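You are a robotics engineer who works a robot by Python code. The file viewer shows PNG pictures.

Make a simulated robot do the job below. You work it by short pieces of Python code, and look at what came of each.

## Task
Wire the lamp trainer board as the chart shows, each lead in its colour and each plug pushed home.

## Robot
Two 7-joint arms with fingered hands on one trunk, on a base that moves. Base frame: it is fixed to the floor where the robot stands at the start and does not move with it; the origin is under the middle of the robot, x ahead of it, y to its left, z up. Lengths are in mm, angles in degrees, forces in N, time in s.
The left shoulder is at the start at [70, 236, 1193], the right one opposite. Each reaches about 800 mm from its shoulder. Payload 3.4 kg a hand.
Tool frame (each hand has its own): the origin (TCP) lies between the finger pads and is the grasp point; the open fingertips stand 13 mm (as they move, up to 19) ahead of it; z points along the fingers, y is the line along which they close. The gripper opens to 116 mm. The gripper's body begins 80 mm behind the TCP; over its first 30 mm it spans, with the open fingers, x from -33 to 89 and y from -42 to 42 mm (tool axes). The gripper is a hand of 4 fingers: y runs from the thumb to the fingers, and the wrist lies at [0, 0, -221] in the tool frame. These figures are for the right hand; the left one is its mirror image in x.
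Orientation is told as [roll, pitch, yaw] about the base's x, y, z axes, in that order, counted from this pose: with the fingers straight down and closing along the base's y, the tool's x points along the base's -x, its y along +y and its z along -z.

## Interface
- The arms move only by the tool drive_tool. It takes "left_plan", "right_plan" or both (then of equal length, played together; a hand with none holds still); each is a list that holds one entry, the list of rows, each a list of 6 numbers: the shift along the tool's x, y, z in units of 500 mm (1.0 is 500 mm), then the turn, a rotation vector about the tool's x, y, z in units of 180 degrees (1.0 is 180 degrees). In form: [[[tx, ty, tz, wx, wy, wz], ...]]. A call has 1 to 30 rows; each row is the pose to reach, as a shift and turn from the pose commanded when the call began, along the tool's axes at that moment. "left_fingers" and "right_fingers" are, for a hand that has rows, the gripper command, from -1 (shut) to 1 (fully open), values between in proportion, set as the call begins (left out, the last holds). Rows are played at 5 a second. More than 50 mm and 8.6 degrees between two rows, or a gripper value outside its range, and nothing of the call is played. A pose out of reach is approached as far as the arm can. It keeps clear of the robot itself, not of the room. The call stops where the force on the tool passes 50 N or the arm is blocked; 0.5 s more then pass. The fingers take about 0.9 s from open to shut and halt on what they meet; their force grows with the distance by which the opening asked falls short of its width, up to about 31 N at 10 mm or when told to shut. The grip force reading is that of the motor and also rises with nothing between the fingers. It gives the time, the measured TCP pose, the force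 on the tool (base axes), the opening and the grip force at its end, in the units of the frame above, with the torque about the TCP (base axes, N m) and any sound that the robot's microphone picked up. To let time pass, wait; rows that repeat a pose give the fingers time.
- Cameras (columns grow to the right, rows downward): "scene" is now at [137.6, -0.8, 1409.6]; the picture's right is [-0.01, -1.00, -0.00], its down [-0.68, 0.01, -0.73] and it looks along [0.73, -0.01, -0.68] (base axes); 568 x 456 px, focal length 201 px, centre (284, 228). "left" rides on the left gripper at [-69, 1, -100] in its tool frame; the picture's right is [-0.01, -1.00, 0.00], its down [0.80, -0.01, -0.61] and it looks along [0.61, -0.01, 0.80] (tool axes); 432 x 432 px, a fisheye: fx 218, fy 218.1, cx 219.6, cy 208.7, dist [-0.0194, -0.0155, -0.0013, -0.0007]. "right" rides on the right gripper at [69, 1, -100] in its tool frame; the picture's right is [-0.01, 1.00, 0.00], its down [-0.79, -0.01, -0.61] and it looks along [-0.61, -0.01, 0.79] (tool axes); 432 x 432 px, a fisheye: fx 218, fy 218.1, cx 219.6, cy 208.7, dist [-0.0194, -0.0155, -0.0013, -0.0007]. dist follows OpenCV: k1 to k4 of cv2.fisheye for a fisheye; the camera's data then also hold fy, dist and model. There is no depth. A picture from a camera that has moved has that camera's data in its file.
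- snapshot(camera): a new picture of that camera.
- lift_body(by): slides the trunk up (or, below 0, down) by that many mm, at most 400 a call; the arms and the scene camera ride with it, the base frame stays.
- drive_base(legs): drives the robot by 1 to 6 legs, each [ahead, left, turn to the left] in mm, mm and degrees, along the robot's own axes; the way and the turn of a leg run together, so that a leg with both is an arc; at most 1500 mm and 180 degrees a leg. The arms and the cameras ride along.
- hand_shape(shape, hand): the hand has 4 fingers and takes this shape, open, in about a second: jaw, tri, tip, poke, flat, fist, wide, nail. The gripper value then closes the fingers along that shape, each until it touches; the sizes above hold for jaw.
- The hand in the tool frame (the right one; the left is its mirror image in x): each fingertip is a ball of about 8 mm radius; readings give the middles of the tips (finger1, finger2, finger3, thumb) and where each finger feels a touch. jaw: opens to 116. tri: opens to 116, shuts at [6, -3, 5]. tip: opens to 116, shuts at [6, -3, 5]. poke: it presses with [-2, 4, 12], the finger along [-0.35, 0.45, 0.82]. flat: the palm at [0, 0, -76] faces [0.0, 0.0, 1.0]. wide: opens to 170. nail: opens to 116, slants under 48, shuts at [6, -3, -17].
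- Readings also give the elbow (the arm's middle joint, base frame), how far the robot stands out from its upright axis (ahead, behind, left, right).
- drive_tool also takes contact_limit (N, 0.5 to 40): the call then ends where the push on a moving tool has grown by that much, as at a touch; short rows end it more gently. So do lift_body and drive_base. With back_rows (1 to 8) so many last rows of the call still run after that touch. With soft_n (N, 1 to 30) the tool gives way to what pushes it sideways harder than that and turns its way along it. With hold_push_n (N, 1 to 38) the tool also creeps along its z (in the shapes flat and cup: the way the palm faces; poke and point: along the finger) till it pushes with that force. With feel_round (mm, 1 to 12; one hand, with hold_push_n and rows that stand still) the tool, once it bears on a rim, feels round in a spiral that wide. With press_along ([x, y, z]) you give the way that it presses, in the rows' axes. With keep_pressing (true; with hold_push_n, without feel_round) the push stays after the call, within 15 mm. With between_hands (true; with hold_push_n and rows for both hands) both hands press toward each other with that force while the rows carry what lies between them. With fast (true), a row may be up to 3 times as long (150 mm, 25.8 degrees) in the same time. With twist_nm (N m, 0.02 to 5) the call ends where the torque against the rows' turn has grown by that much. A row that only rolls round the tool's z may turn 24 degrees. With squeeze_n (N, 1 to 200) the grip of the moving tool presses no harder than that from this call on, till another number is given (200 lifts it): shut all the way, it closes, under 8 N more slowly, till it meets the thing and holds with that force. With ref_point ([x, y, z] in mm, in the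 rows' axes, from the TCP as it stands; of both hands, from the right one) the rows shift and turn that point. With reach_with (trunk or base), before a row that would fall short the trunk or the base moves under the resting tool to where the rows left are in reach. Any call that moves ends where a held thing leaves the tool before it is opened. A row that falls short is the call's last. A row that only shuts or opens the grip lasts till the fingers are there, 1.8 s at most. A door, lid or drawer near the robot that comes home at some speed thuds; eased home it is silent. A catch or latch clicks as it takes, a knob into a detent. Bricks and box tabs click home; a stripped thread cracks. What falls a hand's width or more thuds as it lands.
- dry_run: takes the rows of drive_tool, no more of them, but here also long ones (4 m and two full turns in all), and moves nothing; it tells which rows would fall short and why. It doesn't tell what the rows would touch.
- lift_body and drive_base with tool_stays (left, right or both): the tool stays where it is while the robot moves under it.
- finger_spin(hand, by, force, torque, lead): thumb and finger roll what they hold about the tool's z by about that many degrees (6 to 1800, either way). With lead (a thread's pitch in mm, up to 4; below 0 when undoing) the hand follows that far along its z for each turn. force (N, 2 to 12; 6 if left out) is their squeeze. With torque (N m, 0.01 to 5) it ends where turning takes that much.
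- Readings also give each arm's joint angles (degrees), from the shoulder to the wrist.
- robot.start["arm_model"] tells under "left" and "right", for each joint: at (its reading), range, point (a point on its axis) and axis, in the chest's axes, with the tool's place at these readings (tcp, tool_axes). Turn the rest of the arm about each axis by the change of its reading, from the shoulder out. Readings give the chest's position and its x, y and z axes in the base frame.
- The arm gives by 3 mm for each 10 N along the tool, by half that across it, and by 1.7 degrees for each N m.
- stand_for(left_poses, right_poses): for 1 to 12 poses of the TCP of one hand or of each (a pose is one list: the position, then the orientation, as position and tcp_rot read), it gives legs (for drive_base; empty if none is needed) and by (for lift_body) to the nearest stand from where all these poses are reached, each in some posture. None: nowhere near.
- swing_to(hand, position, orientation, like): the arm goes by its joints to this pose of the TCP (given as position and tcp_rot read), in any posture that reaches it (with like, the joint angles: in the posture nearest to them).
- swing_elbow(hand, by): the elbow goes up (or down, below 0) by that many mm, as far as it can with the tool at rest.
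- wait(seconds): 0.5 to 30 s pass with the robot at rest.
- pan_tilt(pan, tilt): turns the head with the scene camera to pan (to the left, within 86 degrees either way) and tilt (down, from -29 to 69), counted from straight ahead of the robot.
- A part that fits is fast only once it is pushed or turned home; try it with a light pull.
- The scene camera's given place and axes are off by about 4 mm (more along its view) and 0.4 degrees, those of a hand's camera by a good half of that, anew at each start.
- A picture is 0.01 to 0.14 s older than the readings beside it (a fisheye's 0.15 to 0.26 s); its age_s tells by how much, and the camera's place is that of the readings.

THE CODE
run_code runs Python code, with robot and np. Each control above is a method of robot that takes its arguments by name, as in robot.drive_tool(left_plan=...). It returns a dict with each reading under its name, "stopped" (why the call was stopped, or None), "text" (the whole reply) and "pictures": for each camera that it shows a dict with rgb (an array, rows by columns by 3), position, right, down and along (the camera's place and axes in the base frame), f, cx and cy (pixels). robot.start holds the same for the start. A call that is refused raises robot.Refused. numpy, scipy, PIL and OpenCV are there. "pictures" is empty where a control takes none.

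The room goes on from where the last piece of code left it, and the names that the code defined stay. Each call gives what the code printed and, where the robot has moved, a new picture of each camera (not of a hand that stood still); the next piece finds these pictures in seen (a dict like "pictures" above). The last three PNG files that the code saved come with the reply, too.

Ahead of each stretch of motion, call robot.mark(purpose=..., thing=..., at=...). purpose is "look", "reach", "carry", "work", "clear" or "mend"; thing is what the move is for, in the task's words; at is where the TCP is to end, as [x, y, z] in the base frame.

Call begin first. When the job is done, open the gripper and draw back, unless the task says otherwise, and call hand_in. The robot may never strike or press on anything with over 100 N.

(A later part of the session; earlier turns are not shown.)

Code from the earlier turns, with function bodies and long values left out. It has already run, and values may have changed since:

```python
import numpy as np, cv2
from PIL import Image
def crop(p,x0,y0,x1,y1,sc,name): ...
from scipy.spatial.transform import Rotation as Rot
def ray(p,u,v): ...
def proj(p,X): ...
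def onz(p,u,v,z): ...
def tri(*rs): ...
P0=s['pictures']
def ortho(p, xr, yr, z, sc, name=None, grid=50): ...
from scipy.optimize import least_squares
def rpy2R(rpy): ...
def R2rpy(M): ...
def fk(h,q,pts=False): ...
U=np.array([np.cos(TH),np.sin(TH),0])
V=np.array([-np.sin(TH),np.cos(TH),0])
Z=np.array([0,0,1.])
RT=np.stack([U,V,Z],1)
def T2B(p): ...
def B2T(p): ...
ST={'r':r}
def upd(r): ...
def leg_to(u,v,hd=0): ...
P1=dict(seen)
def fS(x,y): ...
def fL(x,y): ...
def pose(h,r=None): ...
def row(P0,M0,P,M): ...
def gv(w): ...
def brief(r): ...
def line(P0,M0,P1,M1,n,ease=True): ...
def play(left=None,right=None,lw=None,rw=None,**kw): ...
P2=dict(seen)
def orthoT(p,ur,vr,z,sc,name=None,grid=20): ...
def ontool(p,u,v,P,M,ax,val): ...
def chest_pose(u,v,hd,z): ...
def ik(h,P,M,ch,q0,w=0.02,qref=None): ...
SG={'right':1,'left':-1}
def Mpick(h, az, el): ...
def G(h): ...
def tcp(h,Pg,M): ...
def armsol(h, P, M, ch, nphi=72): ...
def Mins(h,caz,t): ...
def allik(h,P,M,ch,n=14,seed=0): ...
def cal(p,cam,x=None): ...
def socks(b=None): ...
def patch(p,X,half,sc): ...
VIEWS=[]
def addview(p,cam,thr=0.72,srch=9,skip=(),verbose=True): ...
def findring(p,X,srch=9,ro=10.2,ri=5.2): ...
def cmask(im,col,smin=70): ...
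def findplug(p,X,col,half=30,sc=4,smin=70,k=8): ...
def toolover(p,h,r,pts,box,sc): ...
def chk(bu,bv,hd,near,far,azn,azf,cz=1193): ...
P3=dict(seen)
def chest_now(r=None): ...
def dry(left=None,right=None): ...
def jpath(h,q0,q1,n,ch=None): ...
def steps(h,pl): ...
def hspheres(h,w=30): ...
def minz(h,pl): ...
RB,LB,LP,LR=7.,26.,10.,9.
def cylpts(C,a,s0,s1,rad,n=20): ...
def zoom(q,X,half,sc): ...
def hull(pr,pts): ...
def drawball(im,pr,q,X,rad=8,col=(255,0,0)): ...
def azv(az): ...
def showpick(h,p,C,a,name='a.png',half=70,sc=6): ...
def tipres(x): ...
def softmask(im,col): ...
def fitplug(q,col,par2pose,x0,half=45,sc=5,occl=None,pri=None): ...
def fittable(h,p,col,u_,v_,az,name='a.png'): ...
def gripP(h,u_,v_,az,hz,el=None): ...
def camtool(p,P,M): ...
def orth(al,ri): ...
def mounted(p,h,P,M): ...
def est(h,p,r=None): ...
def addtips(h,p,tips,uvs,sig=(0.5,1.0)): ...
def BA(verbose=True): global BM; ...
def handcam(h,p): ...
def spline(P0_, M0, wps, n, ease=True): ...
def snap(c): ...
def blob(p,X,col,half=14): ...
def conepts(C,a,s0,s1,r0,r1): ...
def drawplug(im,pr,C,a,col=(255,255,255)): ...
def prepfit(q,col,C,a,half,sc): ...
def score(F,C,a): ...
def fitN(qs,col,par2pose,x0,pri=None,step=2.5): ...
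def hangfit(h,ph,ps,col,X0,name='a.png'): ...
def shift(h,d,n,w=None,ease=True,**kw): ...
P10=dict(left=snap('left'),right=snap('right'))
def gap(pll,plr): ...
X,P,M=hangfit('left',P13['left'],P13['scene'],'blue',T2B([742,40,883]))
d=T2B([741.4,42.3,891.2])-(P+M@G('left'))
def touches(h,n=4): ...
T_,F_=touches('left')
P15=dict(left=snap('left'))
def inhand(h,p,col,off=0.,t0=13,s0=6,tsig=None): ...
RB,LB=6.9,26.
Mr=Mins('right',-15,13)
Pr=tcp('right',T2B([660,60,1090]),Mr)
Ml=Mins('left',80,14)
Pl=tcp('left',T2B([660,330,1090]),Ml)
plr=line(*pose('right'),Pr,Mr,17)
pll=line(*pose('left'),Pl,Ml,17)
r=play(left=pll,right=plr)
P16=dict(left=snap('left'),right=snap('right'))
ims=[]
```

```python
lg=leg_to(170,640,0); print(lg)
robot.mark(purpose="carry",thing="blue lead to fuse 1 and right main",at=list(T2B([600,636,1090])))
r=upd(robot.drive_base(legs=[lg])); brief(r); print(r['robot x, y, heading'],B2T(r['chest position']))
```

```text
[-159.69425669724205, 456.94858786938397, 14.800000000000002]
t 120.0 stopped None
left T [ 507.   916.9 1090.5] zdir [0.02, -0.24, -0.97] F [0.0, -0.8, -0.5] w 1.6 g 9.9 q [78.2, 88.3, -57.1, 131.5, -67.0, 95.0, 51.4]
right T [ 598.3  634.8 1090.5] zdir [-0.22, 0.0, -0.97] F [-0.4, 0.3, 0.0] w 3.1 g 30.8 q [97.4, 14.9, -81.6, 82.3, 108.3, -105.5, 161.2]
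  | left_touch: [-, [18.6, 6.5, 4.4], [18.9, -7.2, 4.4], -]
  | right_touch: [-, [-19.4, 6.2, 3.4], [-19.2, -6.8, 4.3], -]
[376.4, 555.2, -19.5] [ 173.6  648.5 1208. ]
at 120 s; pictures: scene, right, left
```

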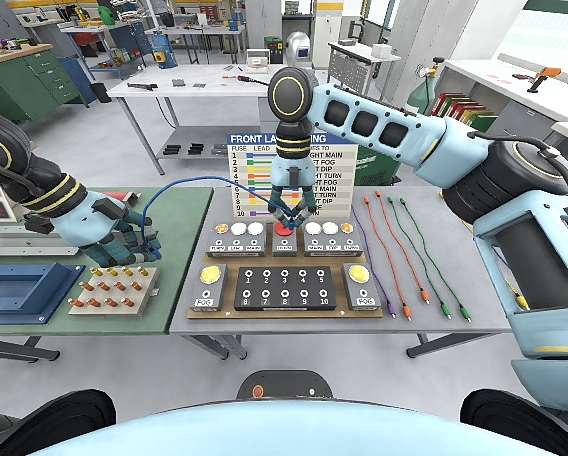

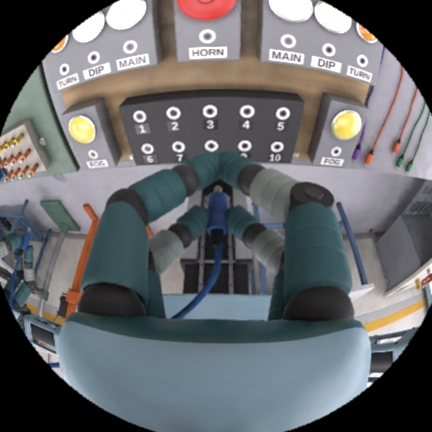

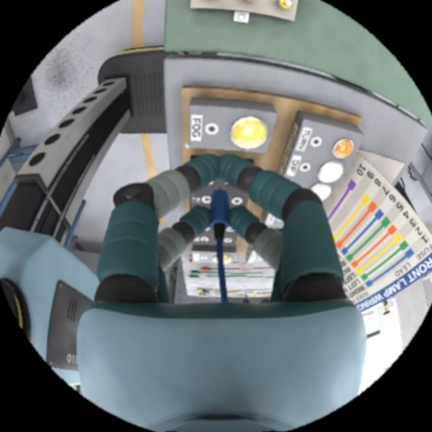

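```python
P17=dict(seen)
def addhand(h,p,thr=0.78,srch=6,**k):
    P,M=est(h,p); addview(mounted(p,h,P,M),h,thr,srch,**k)
addhand('right',P17['right']);addhand('left',P17['left']);addview(P17['scene'],'scene',0.72,8)
so=BA()
crop(P17['scene'],220,128,365,225,8,'a.png'); crop(P17['scene'],180,235,390,325,6,'b.png')
TIP={'right':np.array([-12.2,0.3,31.2]),'left':np.array([11.4,-1.0,32.4])}
def overs(h,k,caz,t,hz):
    M=Mins(h,caz,t); return socks()[k]+Z*hz-M@TIP[h],M
Pr,Mr=overs('right','1',0,14,22)
Ml=Mins('left',90,14); Pl=tcp('left',T2B([540,985,1040]),Ml)
P,M=pose('right'); plr=spline(P,M,[(Pr+Z*55-V*15,Mr),(Pr,Mr)],11); pll=line(*pose('left'),Pl,Ml,11); print(gap(pll,plr),steps('right',plr)); dry(left=pll,right=plr)
```

```text
right 19 ['1', '6', '2', '7', '3', '8', '4', '9', '5', '10', 'LM', 'RM', 'LD', 'RD', 'LT', 'RT', 'H', 'LF', 'RF']
left 4 ['2', 'LD', 'LT', 'LF']
scene 19 ['1', '6', '2', '7', '3', '8', '4', '9', '5', '10', 'LM', 'RM', 'LD', 'RD', 'LT', 'RT', 'H', 'LF', 'RF']
rms 0.3159898992002271 BM [502.51, 647.58, 0.27, 900.04, 50.0, 57.98, 163.81, 95.03, 55.0, 205.04, 0.0, 0.03, 0.02]
scene [-2.09, 1.18, 1.06, -0.39, -0.02, 0.1]
left [0.05, 0.42, -6.35, 0.09, -0.06, 0.17]
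right [1.4, -1.14, 0.85, -0.37, -0.26, -0.27]
([212, 202, 192, 184, 178, 175, 175, 177, 180, 184, 188], [261, 251, 243, 236, 232, 231, 233, 237, 242, 248, 254]) (np.float64(19.283717882059324), np.float64(0.1473961167889568))
every row is in reach
left fingertips at the last pose, as now bent (base frame): [[842.0, 789.0, 1031.0], [824.0, 756.0, 1040.0], [847.0, 748.0, 1040.0], [852.0, 785.0, 1031.0]]
right fingertips at the last pose, as now bent (base frame): [[809.0, 505.0, 942.0], [772.0, 511.0, 951.0], [780.0, 533.0, 951.0], [812.0, 513.0, 943.0]]
at 120 s; pictures: scene, a.png, b.png
```

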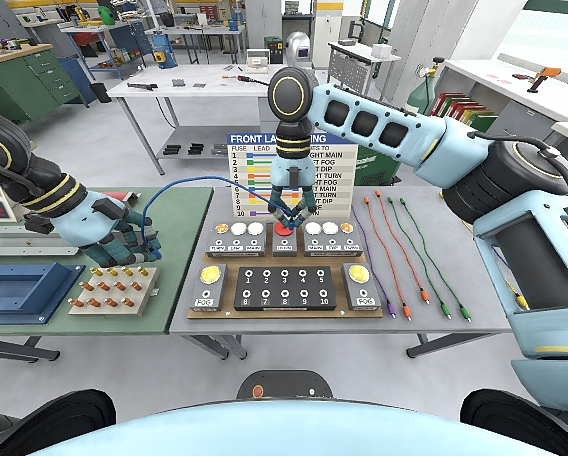

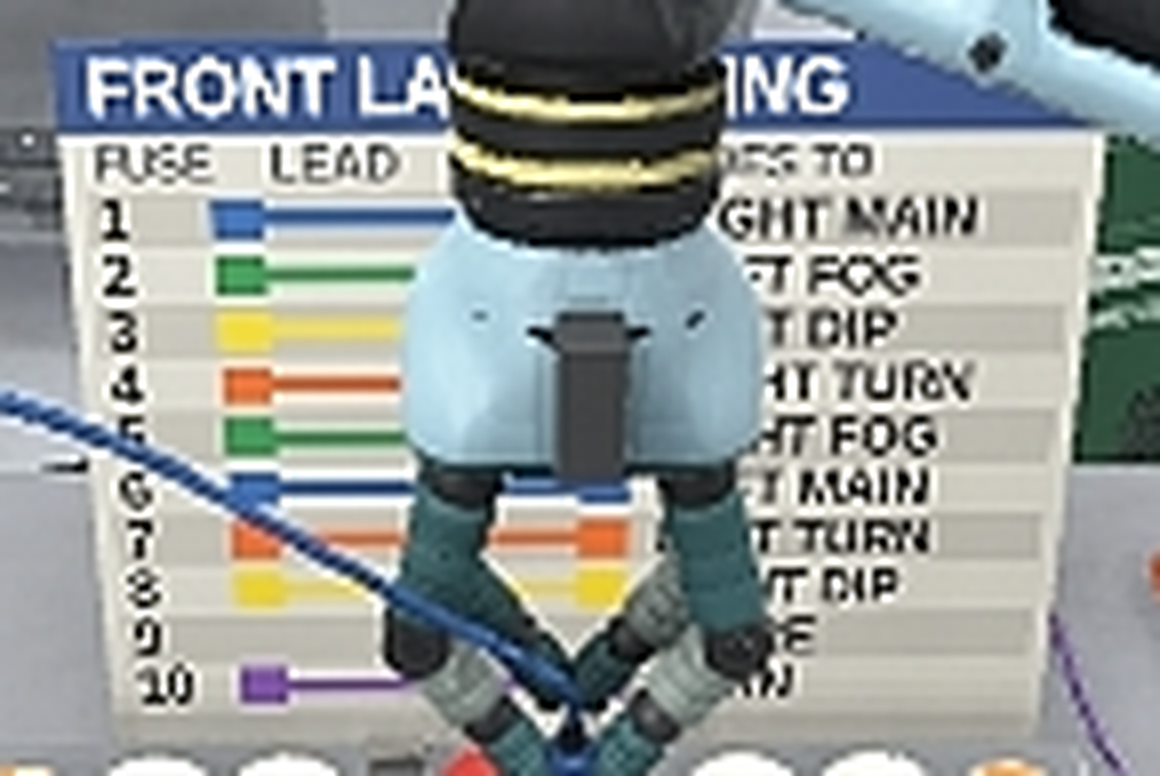

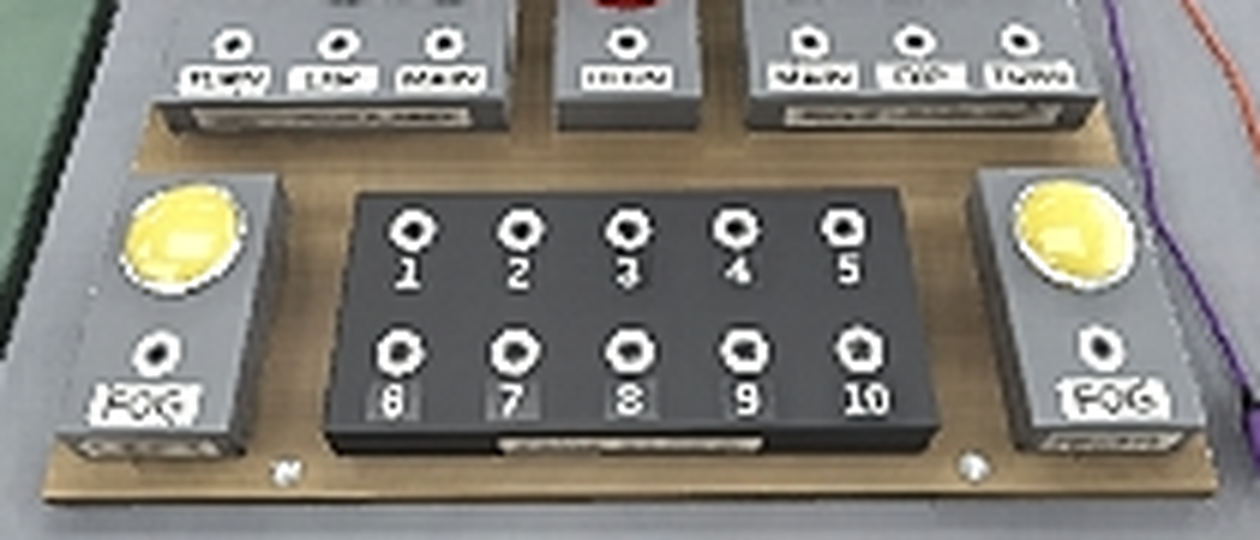

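```python
Ml=Mins('left',130,14); Pl=tcp('left',T2B([515,965,990]),Ml)
pll=line(*pose('left'),Pl,Ml,11); print(gap(pll,plr),steps('left',pll)); dry(left=pll,right=plr)
robot.mark(purpose="carry",thing="blue lead's plug to fuse 1",at=list(Pr))
r=play(left=pll,right=plr)
P18=dict(left=snap('left'),right=snap('right'))
def face(p,u0,vr,zr,sc):
    vs=np.arange(vr[1],vr[0],-1/sc); zs=np.arange(zr[1],zr[0],-1/sc); Zg,Vg=np.meshgrid(zs,vs,indexing='ij')
    uv=(proj(p,np.stack([np.full(Zg.shape,float(u0)),Vg,Zg],-1)@RT.T)-0.5).astype(np.float32)
    return cv2.remap(p['rgb'],uv[...,0],uv[...,1],cv2.INTER_CUBIC)
q=handcam('left',P18['left'])[0]
Image.fromarray(np.vstack([face(q,631,(400,900),(850,910),3),face(q,468,(400,900),(850,910),3)])).save('a.png')
crop(P18['right'],150,110,290,270,6,'b.png')
```

```text
([213, 202, 193, 185, 178, 172, 169, 167, 166, 166, 167], [260, 249, 239, 230, 223, 219, 217, 218, 219, 222, 225]) (np.float64(13.450648477347789), np.float64(4.016093647504465))
every row is in reach
left fingertips at the last pose, as now bent (base frame): [[787.0, 774.0, 981.0], [794.0, 737.0, 990.0], [816.0, 746.0, 990.0], [797.0, 778.0, 981.0]]
right fingertips at the last pose, as now bent (base frame): [[809.0, 505.0, 942.0], [772.0, 511.0, 951.0], [780.0, 533.0, 951.0], [812.0, 513.0, 943.0]]
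t 122.6 stopped None
left T [502.4 980.9 990.6] zdir [0.16, -0.19, -0.97] F [0.8, -0.2, 0.1] w 1.6 g 9.8 q [67.0, 107.6, -69.1, 137.7, -81.5, 70.8, 70.2]
right T [579.2 748.4 949.2] zdir [-0.24, -0.0, -0.97] F [-0.6, 0.5, 0.3] w 3.1 g 31.2 q [90.0, -6.7, -97.4, 65.3, 106.2, -87.7, 160.6]
  | left_touch: [-, [18.9, 7.0, 4.4], [17.6, -6.5, 4.1], -]
  | right_touch: [-, [-19.9, 6.6, 4.2], [-18.7, -6.6, 3.4], -]
at 123 s; pictures: scene, right, left, a.png, b.png
```

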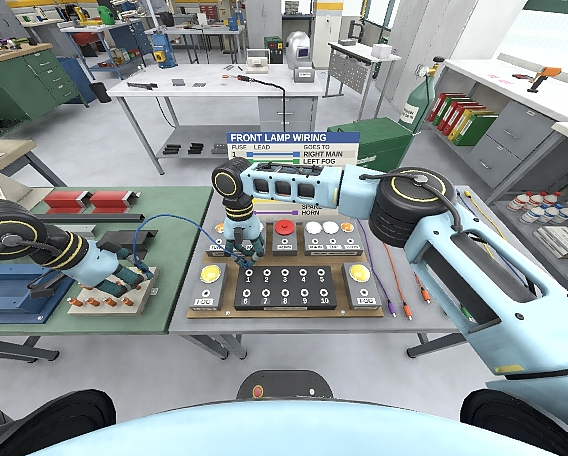

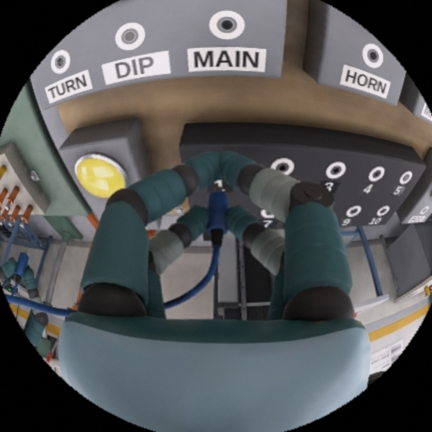

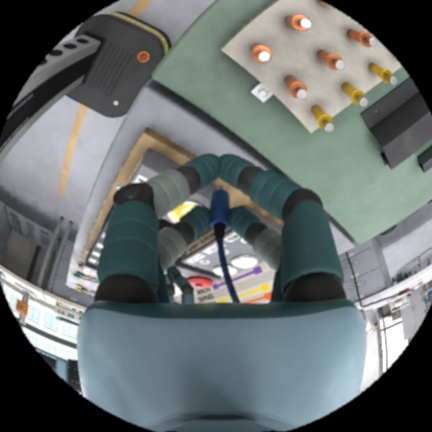

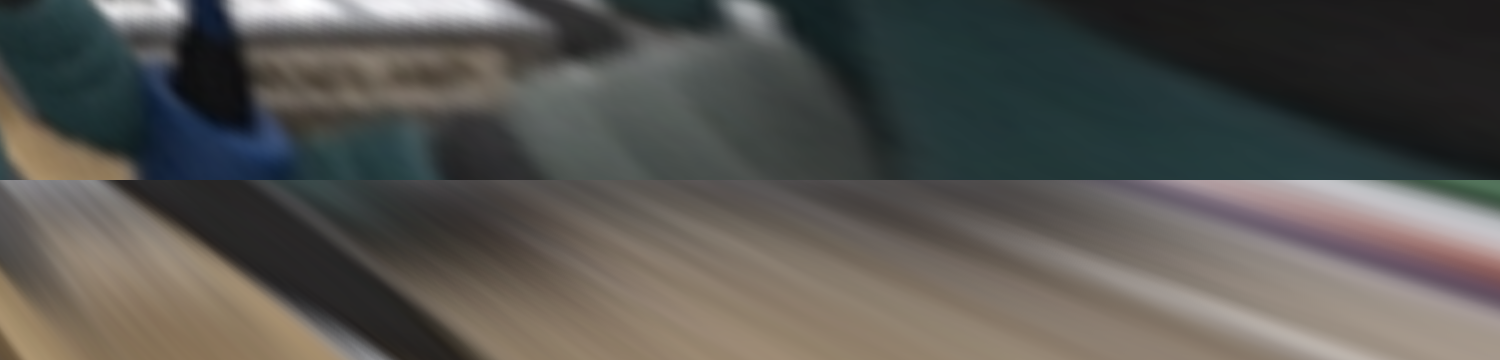

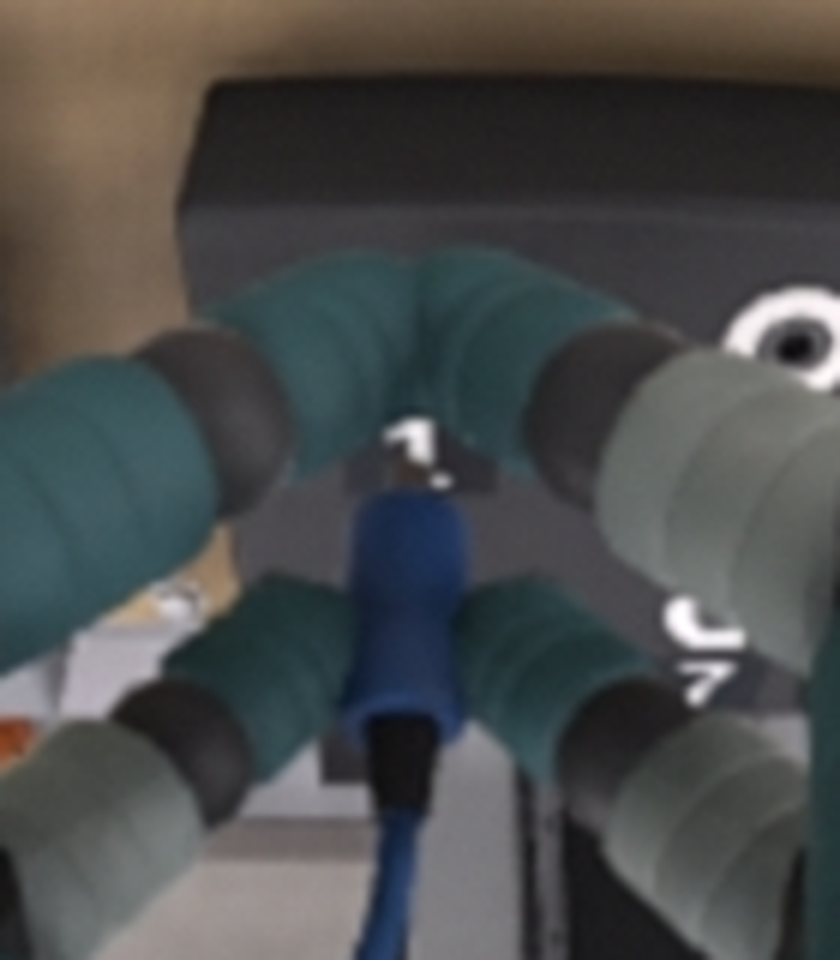

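```python
FILLED=set()
def locate(h,p,skip=(),add=True,show=None):
    P,M=est(h,p); pm=mounted(p,h,P,M); n0=len(VIEWS)
    addview(pm,h,0.8,5,skip=set(skip)|FILLED,verbose=False); ob=VIEWS[-1]['ob']
    if not add: VIEWS.pop()
    sk=socks(); W=np.array([sk[k] for k in ob]); uv=np.array(list(ob.values()))
    def pm_(x): return P+x[:3],Rot.from_rotvec(np.radians(x[3:])).as_matrix()@M
    def f(x):
        return np.r_[((proj(cal(mounted(p,h,*pm_(x)),h),W)-uv)/0.35).ravel() if len(ob) else [],x[:3]/1.3,x[3:]/0.15]
    so=least_squares(f,np.zeros(6),loss='soft_l1',f_scale=1.5); P2_,M2_=pm_(so.x)
    print('rings',list(ob),'corr',B2T(so.x[:3]),np.round(so.x[3:],2).tolist(),'rms px',round(float(np.sqrt(np.mean(so.fun[:-6]**2)))*0.35,2) if len(ob) else None)
    if show:
        q=cal(mounted(p,h,P2_,M2_),h); im,pr=zoom(q,P2_+M2_@TIP[h],110,4)
        for k,X in sk.items():
            for rad in(10.3,2.7): cv2.polylines(im,[hull(pr,cylpts(X,Z,0,0,rad))],True,(255,0,0) if k in ob else (255,255,0),1,cv2.LINE_AA,4)
        t=pr(P2_+M2_@TIP[h]); cv2.drawMarker(im,(int(t[0]),int(t[1])),(0,255,0),cv2.MARKER_CROSS,12)
        Image.fromarray(im).save(show)
    return P2_,M2_
P,M=locate('right',P18['right'],show='a.png'); print('tip - socket',B2T(P+M@TIP['right']-socks()['1']))
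so=BA()
P,M=locate('right',P18['right'],add=False,show='a.png'); print('tip - socket',B2T(P+M@TIP['right']-socks()['1']))
x,tip,a,im=inhand('right',P18['right'],'blue',-0.3,tsig=3); print(x,tip)
crop(P18['right'],195,0,265,50,14,'b.png')
```

```text
rings ['2', '3', '4', '9', '5', '10', 'LM', 'LD', 'LT', 'H', 'RF'] corr [ 0.2 -0.5  0.5] [0.09, -0.02, -0.0] rms px 0.1
tip - socket [ 0.2  0.6 22.1]
rms 0.3211103999845237 BM [502.46, 647.66, 0.29, 899.94, 50.0, 57.99, 163.82, 95.01, 55.0, 205.05, 0.01, 0.04, 0.02]
scene [-2.13, 1.3, 1.12, -0.38, -0.03, 0.09]
left [0.05, 0.42, -6.32, 0.09, -0.06, 0.16]
right [1.47, -1.19, 0.77, -0.39, -0.28, -0.3]
rings ['2', '3', '4', '9', '5', '10', 'LM', 'LD', 'LT', 'H', 'RF'] corr [ 0.1 -0.4  0.3] [0.07, -0.01, 0.0] rms px 0.09
tip - socket [ 0.2  0.6 22.1]
[-0.4  4.5 16.3  2. ] [-11.6   0.5  30.4]
at 123 s; pictures: a.png, b.png
```

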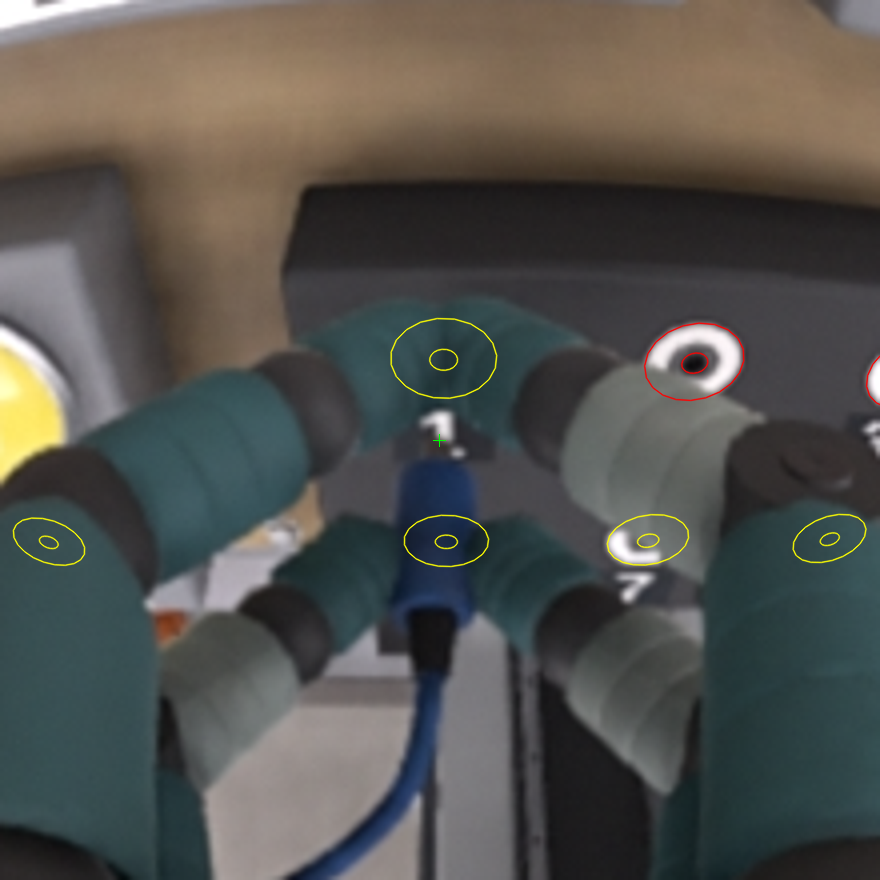

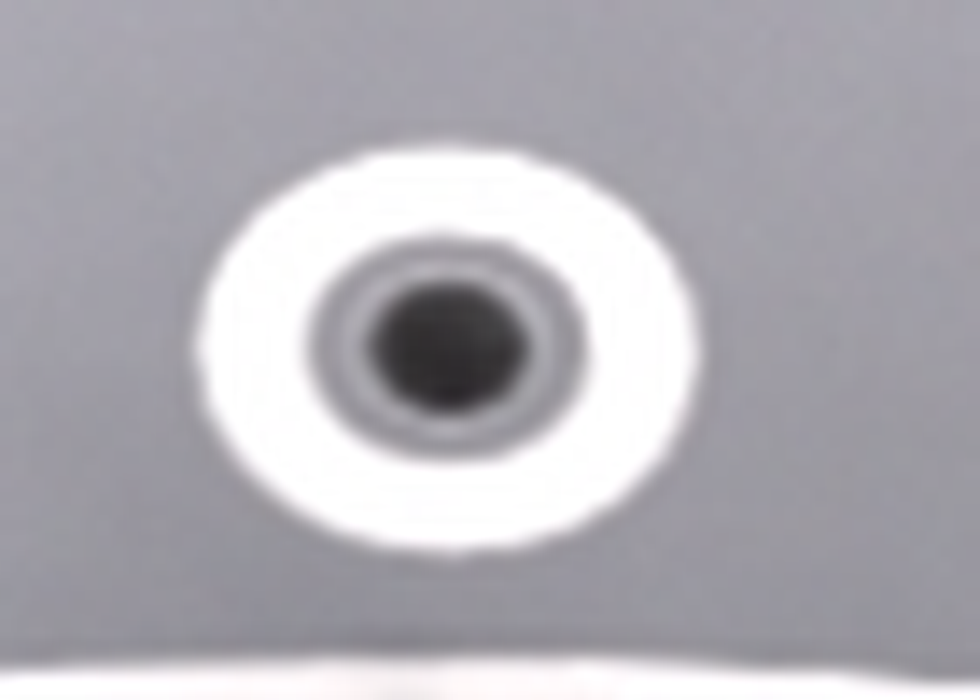

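```python
robot.mark(purpose="work",thing="blue plug into fuse 1",at=list(pose('right')[0]-Z*32))
P0_,M0=pose('right'); e=P+M@TIP['right']-socks()['1']; lat=-e*[1,1,0]
pl=[(P0_+lat-Z*dz,M0) for dz in(5,10,15,18,21,23,25,27,29,31,33)]
r=play(right=pl,contact_limit=4); print('down',P0_[2]-pose('right')[0][2],r['right_ft_torque'])
p=snap('right'); P,M=locate('right',p,add=False); print('tip - socket',B2T(P+M@TIP['right']-socks()['1']))
crop(p,170,140,270,260,7,'a.png'); x,tip,a,im=inhand('right',p,'blue',-0.3,tsig=3); print(x,tip)
```

```text
t 125.5 stopped stopped in row 10 (right hand): the force on the tool changed by as much as was asked; the commanded pose now lies on the row's line, as far along as the tool got
left T [503.  980.9 990.9] zdir [0.16, -0.19, -0.97] F [0.3, -0.4, -0.8] w 1.6 g 10.1 q [66.9, 107.6, -69.1, 137.6, -81.6, 70.9, 70.1]
right T [578.5 748.3 923.9] zdir [-0.24, -0.0, -0.97] F [-0.1, -0.8, -1.3] w 3.1 g 31.1 q [87.2, -6.8, -98.8, 64.8, 104.1, -85.6, 160.1]
  | left_touch: [-, [20.0, 6.5, 4.2], [18.2, -6.8, 4.1], -]
  | right_touch: [-, [-18.9, 6.1, 3.7], [-18.8, -6.5, 4.0], -]
down 25.300000000000068 [-0.04, -0.05, 0.03]
rings ['3', '4', '9', '5', '10', 'LM', 'LD'] corr [-0.2 -1.1 -0.7] [0.01, 0.03, 0.01] rms px 0.06
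tip - socket [-0.6 -0.3 -4.2]
[-0.5  4.3 15.6  1.2] [-12.    0.1  30.4]
at 125 s; pictures: scene, right, a.png
```

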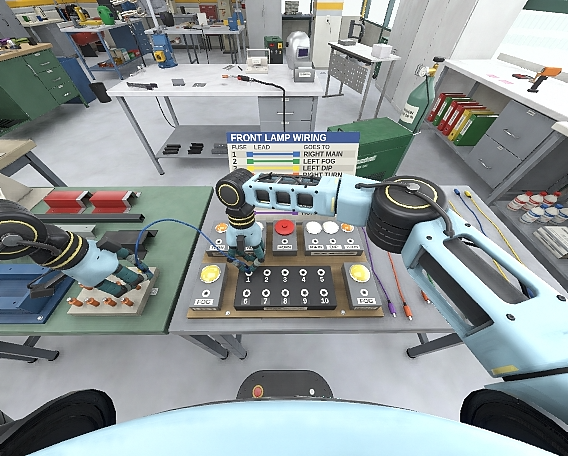

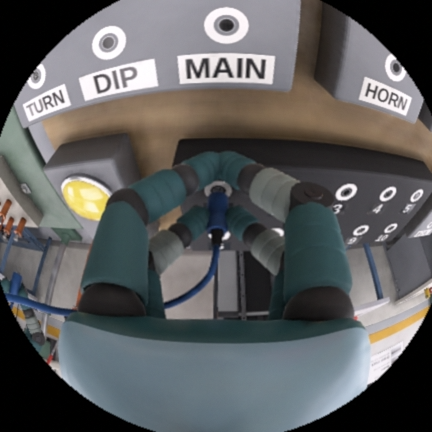

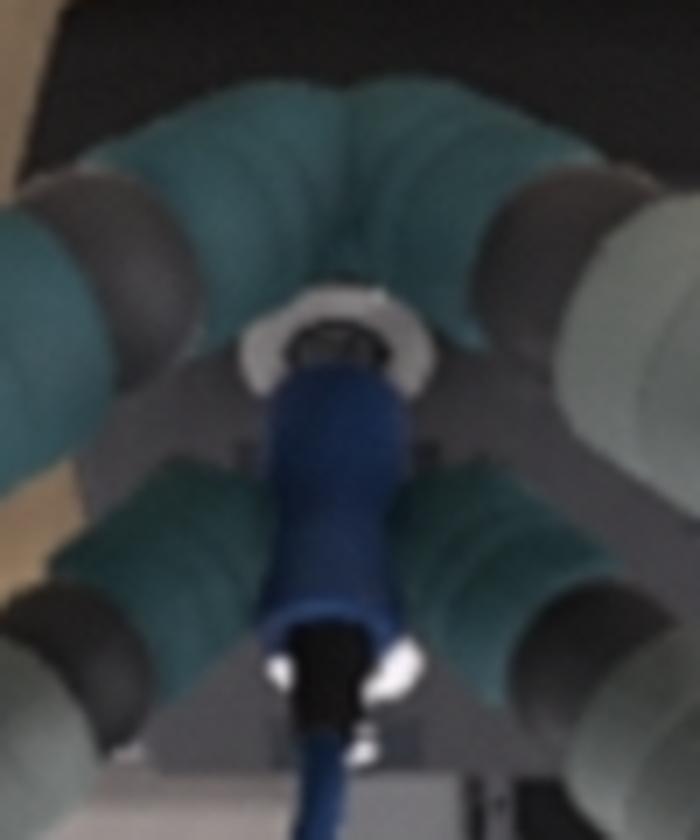

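```python
P0_,M0=pose('right')
pl=[(P0_-Z*dz,M0) for dz in np.arange(1.5,13.6,1.5)]
r=play(right=pl,contact_limit=16); print('down',P0_[2]-pose('right')[0][2],r['right_ft_torque']); print(r['text'][-400:])
p=snap('right'); P,M=locate('right',p,add=False); print('tip - socket',B2T(P+M@TIP['right']-socks()['1']))
crop(p,170,140,270,260,7,'a.png'); x,tip,a,im=inhand('right',p,'blue',-0.3,tsig=3); print(x,tip)
```

```text
t 127.6 stopped None
left T [501.7 979.8 990.4] zdir [0.16, -0.19, -0.97] F [0.1, -0.3, -0.3] w 1.6 g 10.3 q [66.9, 107.5, -69.2, 137.5, -81.6, 70.8, 70.1]
right T [578.8 748.6 917. ] zdir [-0.25, 0.0, -0.97] F [0.5, -0.5, 13.1] w 2.9 g 30.9 q [86.0, -7.3, -99.0, 63.3, 103.9, -85.4, 159.1]
  | left_touch: [-, [18.6, 6.8, 4.0], [17.9, -7.2, 4.2], -]
  | right_touch: [-, [-18.7, 5.8, 3.6], [-18.4, -6.5, 4.4], -]
down 6.899999999999977 [0.09, 0.23, 0.0]
]
right_elbow: [636.7, 277.8, 1181.7]
right joints allow a turn about the tool's z of: [10.0, -330.0]
trunk travel left (down, up): [-710.0, 230.0]
robot x, y, heading: [376.4, 555.2, -19.5]
stands out: [530.0, 263.0, 574.0, 293.0]
chest position: [375.7, 555.7, 1203.1]
chest axes: [[0.9437, -0.3308, -0.001], [0.3308, 0.9437, -0.0015], [0.0014, 0.0011, 1.0]]
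head pan, tilt: [0.0, 50.0]
heard: snap
rings ['3', '4', '9', '5', '10', 'LM', 'LD'] corr [-0.4 -0.8  0.3] [0.03, -0.02, 0.02] rms px 0.06
tip - socket [ -1.1  -0.4 -10.6]
[-0.5  3.4 15.5  1. ] [-12.2  -0.   29.5]
at 128 s; pictures: scene, right, a.png
```

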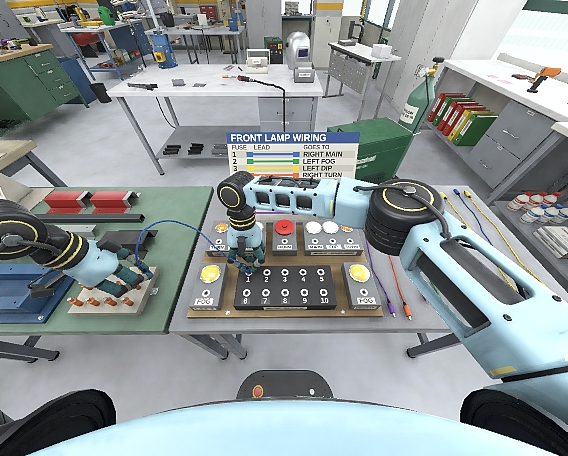

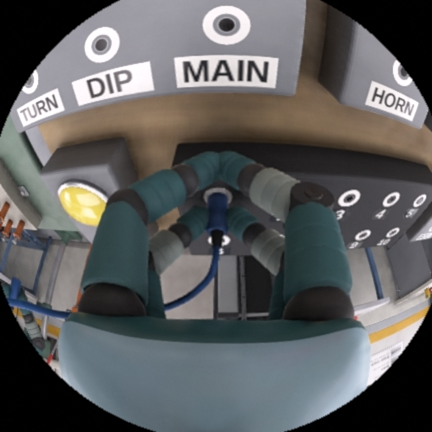

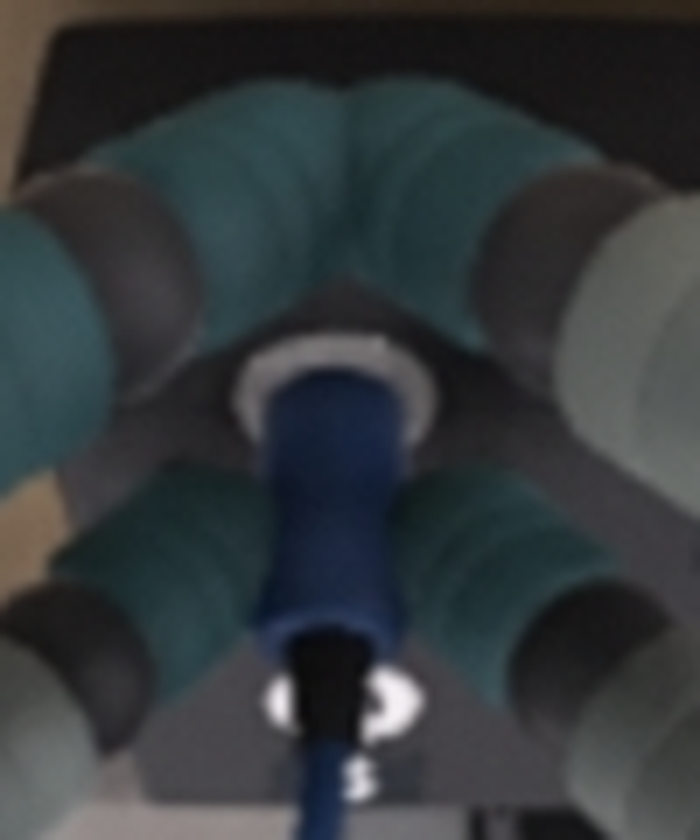

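```python
FILLED.add('1')
_b=brief
def brief(r):
    print('t',r['clock'],'stopped',r['stopped'],'heard',r.get('heard'))
    for h in('left','right'):
        P,M=pose(h,r)
        print(h,'G',B2T(P+M@G(h)),'F',r[h+'_wrist_force'],'w',r[h+'_gripper_width'],'g',r[h+'_grasp_force'],'q',np.round(r[h+'_joint angles']).astype(int).tolist(),'touch',r.get(h+'_touch'))
    for ln in r['text'].split('\n'):
        if ln.split(':')[0] not in r and not ln.startswith('stopped'): print('  |',ln)
P,M=pose('right'); Pc=P-Z*6.5   # commanded pose, below the loaded one
Mw=Mpick('right',0,25); Pw=tcp('right',T2B([600,470,1030]),Mw)
rel=[(P+Z*3,M),(P+Z*6.5,M),(P+Z*7,M)]
M1_=Mins('right',0,10)
pl=rel+spline(P+Z*7,M,[(P+Z*45+U*12,M),(P+Z*120+U*20-V*50,Mpick('right',0,88)),(Pw+Z*6.5,Mw)],19)
print(steps('right',pl),minz('right',pl)); dry(right=pl)
robot.mark(purpose="clear",thing="blue plug in fuse 1",at=list(Pw))
r=play(right=pl,rw=32)
P19=dict(right=snap('right')); q=handcam('right',P19['right'])[0]
Image.fromarray(np.vstack([face(q,631,(400,900),(850,910),3)])).save('a.png')
```

```text
(np.float64(25.222132667536787), np.float64(5.492610131685526)) [53, 56, 57, 74, 91, 110, 133, 156, 172, 175, 176, 177, 178, 179, 179, 180, 180, 180, 180, 180, 179, 179]
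right hand would fall short: row 19, 20, 21, 22 (row 19: joint 4, 7 at its end (1 is at the shoulder); short by 17.0 mm and 4.0 degrees; the last pose is in reach with the trunk moved by 150.0 mm; with reach_with the robot looks for a place from which the rows are in reach)
right fingertips at the last pose, as now bent (base frame): [[732.0, 236.0, 1066.0], [716.0, 235.0, 1031.0], [723.0, 257.0, 1031.0], [734.0, 245.0, 1067.0]]
t 132.4 stopped None heard None
left G [515.5 966.  990.1] F [-0.6, 0.9, -0.3] w 1.6 g 9.8 q [67, 108, -69, 137, -81, 71, 70] touch [None, [19.0, 6.7, 3.5], [17.7, -6.7, 4.7], None]
right G [ 596.3  540.8 1030.8] F [0.6, 0.7, -0.5] w 33.0 g 0.0 q [64, 42, -70, 144, 30, -106, 172] touch None
at 132 s; pictures: scene, right, a.png
```

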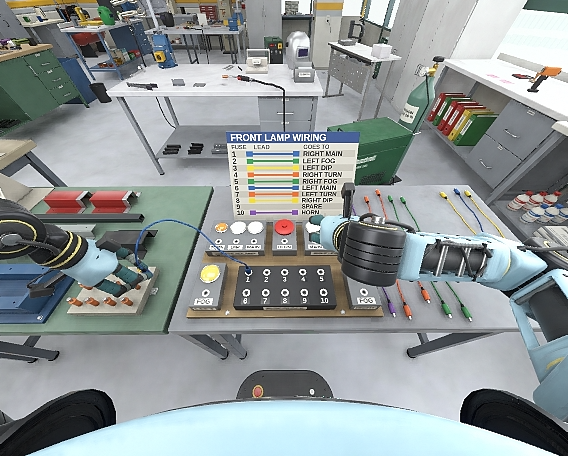

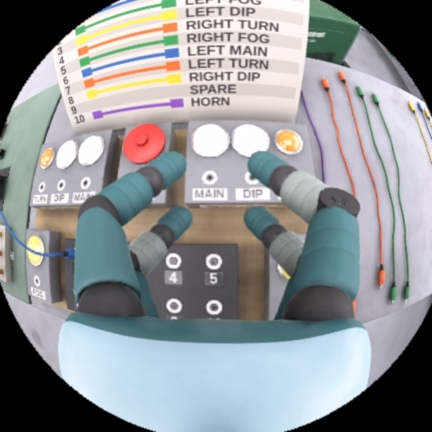

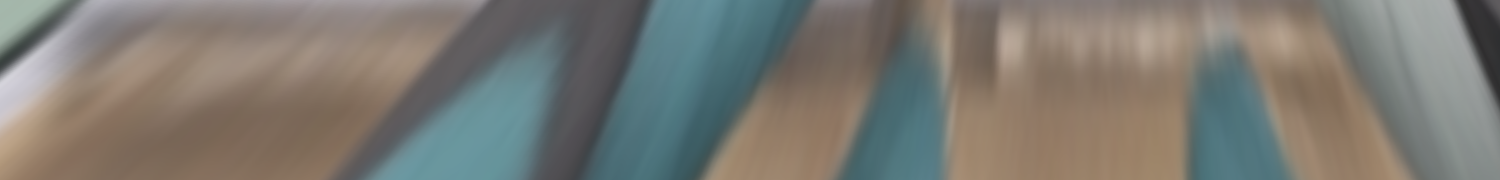

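```python
def dry(left=None,right=None,quiet=False):
    a={}
    for h,pl in(('left',left),('right',right)):
        if pl is None: continue
        P0_,M0=pose(h); a[h+'_plan']=[[row(P0_,M0,P,M) for P,M in pl]]
    try: t=robot.dry_run(**a)['text']
    except robot.Refused as e: print('refused',e); return False
    ok='fall short' not in t
    if not ok and not quiet: print('\n'.join(l for l in t.split('\n') if 'fingertips' not in l))
    return ok
P19['scene']=snap('scene')
rows_=[]
for nm,q in [('P0s',cal(P0['scene'],'scene')),('P1s',cal(P1['scene'],'scene')),('P17s',cal(P17['scene'],'scene')),('P19s',cal(P19['scene'],'scene')),('P0r',cal(P0['right'],'right')),('P1r',cal(P1['right'],'right')),('P2r',cal(P2['right'],'right')),('P3s',cal(P3['scene'],'scene'))]:
    a=face(q,631,(400,900),(865,905),2.6); b=face(q,469,(400,900),(865,905),2.6)
    rows_.append(np.hstack([a[:,:520],a[:,780:],b[:,:260],b[:,1040:]]))
Image.fromarray(np.vstack(rows_)).save('a.png')
```

```text
at 132 s; pictures: a.png
```

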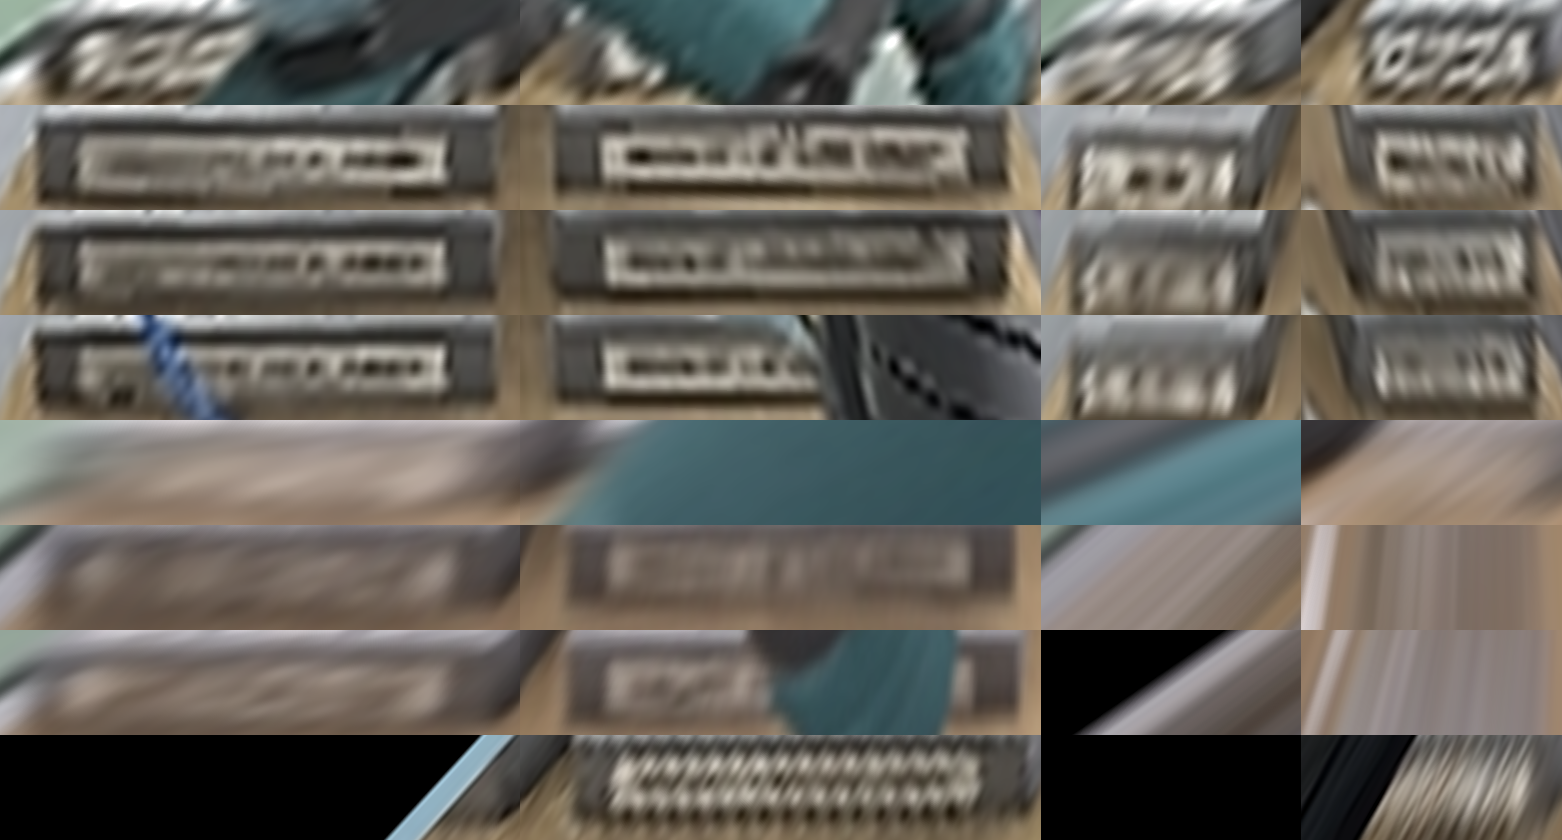

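```python
Mw=Mpick('right',0,20); Pw=tcp('right',T2B([730,250,1040]),Mw)
plr=line(*pose('right'),Pw,Mw,13); plr+= [plr[-1]]*5
Ml=Mins('left',150,14); Ml2=Mins('left',145,14)
pll=spline(*pose('left'),[(tcp('left',T2B([500,800,1030]),Ml2),Ml2),(tcp('left',T2B([515,590,1000]),Ml),Ml)],18)
print(gap(pll,plr)[0],steps('left',pll),steps('right',plr))
if dry(left=pll,right=plr):
    robot.mark(purpose="carry",thing="blue lead's other plug to right main",at=list(pll[-1][0]))
    r=play(left=pll,right=plr)
    P20=dict(left=snap('left')); q=handcam('left',P20['left'])[0]
    Image.fromarray(np.vstack([face(q,631,(400,900),(850,910),3)])).save('a.png')
```

```text
[362, 363, 366, 368, 369, 371, 374, 376, 378, 378, 376, 371, 362, 341, 320, 301, 284, 269] (np.float64(23.753486789435573), np.float64(2.0373243865938746)) (np.float64(30.48200529080169), np.float64(2.0552793465422283))
left hand would fall short: row 3, 4, 5, 6, 7, 8, 9, 10, 11, 12, 13, 14, 15, 16, 17, 18 (row 3: joint 4 at its end (1 is at the shoulder); short by 9.0 mm and 1.0 degrees; another posture of the arm reaches the last pose; with reach_with the robot looks for a place from which the rows are in reach)
right hand would fall short: row 1, 2, 3, 4, 5, 6, 7 (row 1: joint 4, 7 at its end (1 is at the shoulder); short by 8.0 mm and 1.0 degrees; another posture of the arm reaches the last pose; with reach_with the robot looks for a place from which the rows are in reach)
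at 132 s; pictures: scene
```

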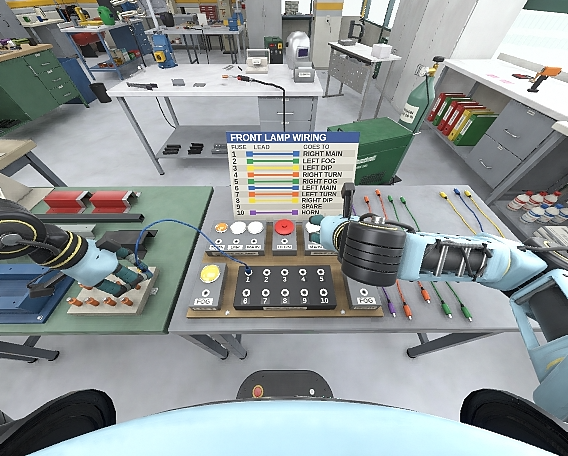

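```python
t=robot.dry_run(right_plan=[[[0,0,0,0,0,0]]])['text']; print(t); P,M=pose('right'); print([ (P+M@np.array(f)).round().tolist() for f in ST['r']['right_fingertips']])
for az,gp in((35,(545,400,945)),(30,(560,410,945)),(30,(560,400,960))):
    Mw=Mpick('right',az,10); Pw=tcp('right',T2B(gp),Mw)
    Mm=Mpick('right',az*0.6,20)
    plr=spline(P,M,[(tcp('right',T2B([610,490,1010]),Mm),Mm),(Pw,Mw)],10)
    ok=dry(right=plr); print(az,gp,ok,minz('right',plr),steps('right',plr))
    if ok: break
```

```text
every row is in reach
right fingertips at the last pose, as now bent (base frame): [[757.0, 283.0, 1060.0], [733.0, 291.0, 1032.0], [750.0, 336.0, 1031.0], [772.0, 328.0, 1061.0]]
[[757.0, 282.0, 1059.0], [732.0, 291.0, 1032.0], [750.0, 336.0, 1031.0], [772.0, 328.0, 1060.0]]
right hand would fall short: row 1, 2, 3, 4, 5, 6, 7, 8, 9, 10 (row 1: joint 4, 7 at its end (1 is at the shoulder); short by 7.0 mm and 4.0 degrees; another posture of the arm reaches the last pose; with reach_with the robot looks for a place from which the rows are in reach)
35 (545, 400, 945) False [172, 169, 165, 159, 153, 144, 131, 117, 102, 88] (np.float64(30.682433713027176), np.float64(6.707831367217427))
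right hand would fall short: row 1, 2, 3, 4, 5, 6, 7, 8, 9, 10 (row 1: joint 4, 7 at its end (1 is at the shoulder); short by 7.0 mm and 4.0 degrees; another posture of the arm reaches the last pose; with reach_with the robot looks for a place from which the rows are in reach)
30 (560, 410, 945) False [172, 169, 165, 159, 153, 145, 132, 117, 102, 88] (np.float64(27.496321216228), np.float64(6.124113586261333))
right hand would fall short: row 1, 2, 3, 4, 5, 6, 7, 8, 9, 10 (row 1: joint 4, 7 at its end (1 is at the shoulder); short by 6.0 mm and 4.0 degrees; another posture of the arm reaches the last pose; with reach_with the robot looks for a place from which the rows are in reach)
30 (560, 400, 960) False [172, 169, 165, 159, 153, 146, 136, 125, 113, 103] (np.float64(27.3230041937335), np.float64(6.12442357266163))
at 132 s; pictures: scene
```

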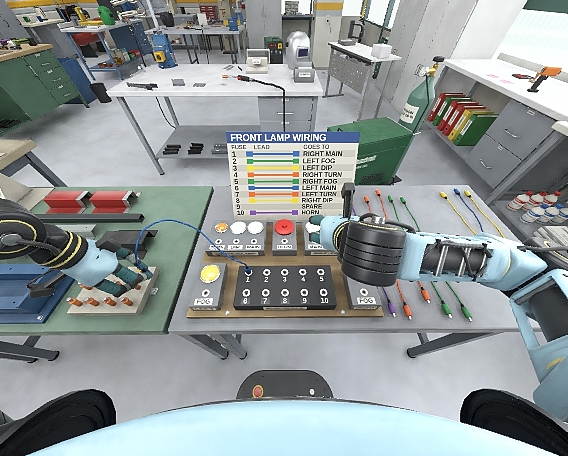

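```python
def gp_(h,g,az,el):
    M=Mpick(h,az,el); return tcp(h,T2B(g),M),M
cands=[[((650,535,1000),0,14),((620,470,965),12,10),((565,400,950),30,10)],
       [((660,540,1010),0,18),((640,460,970),5,12),((570,380,950),25,10)],
       [((660,540,1010),-5,18),((640,460,970),-5,12),((565,400,950),15,10)]]
for c in cands:
    plr=spline(*pose('right'),[gp_('right',*w) for w in c],13); ok=dry(right=plr); print(c[-1],ok,minz('right',plr),steps('right',plr))
    if ok: break
```

```text
((565, 400, 950), 30, 10) True [170, 166, 160, 154, 146, 138, 125, 113, 106, 101, 96, 94, 93] (np.float64(30.320256590027494), np.float64(5.568934354452549))
at 132 s; pictures: scene
```

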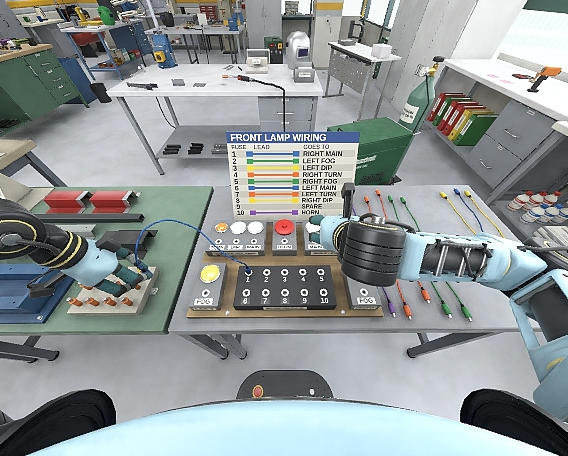

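```python
robot.mark(purpose="look",thing="name plate of the lamp unit",at=list(plr[-1][0]))
r=play(right=plr,rw=60)
P20=dict(right=snap('right')); q=handcam('right',P20['right'])[0]
Image.fromarray(np.vstack([face(q,631,(400,900),(850,910),3)])).save('a.png'); crop(P20['right'],120,100,320,240,6,'b.png')
```

```text
t 135.9 stopped None heard None
left G [514.6 964.4 989.8] F [-0.2, 0.0, -0.9] w 1.6 g 9.5 q [66, 107, -69, 137, -82, 71, 70] touch [None, [18.9, 6.8, 4.5], [18.5, -7.0, 4.6], None]
right G [565.7 401.7 950.3] F [0.0, 0.4, 0.2] w 59.6 g 0.0 q [-61, 45, 23, 137, -37, 10, 167] touch None
at 136 s; pictures: scene, right, a.png, b.png
```

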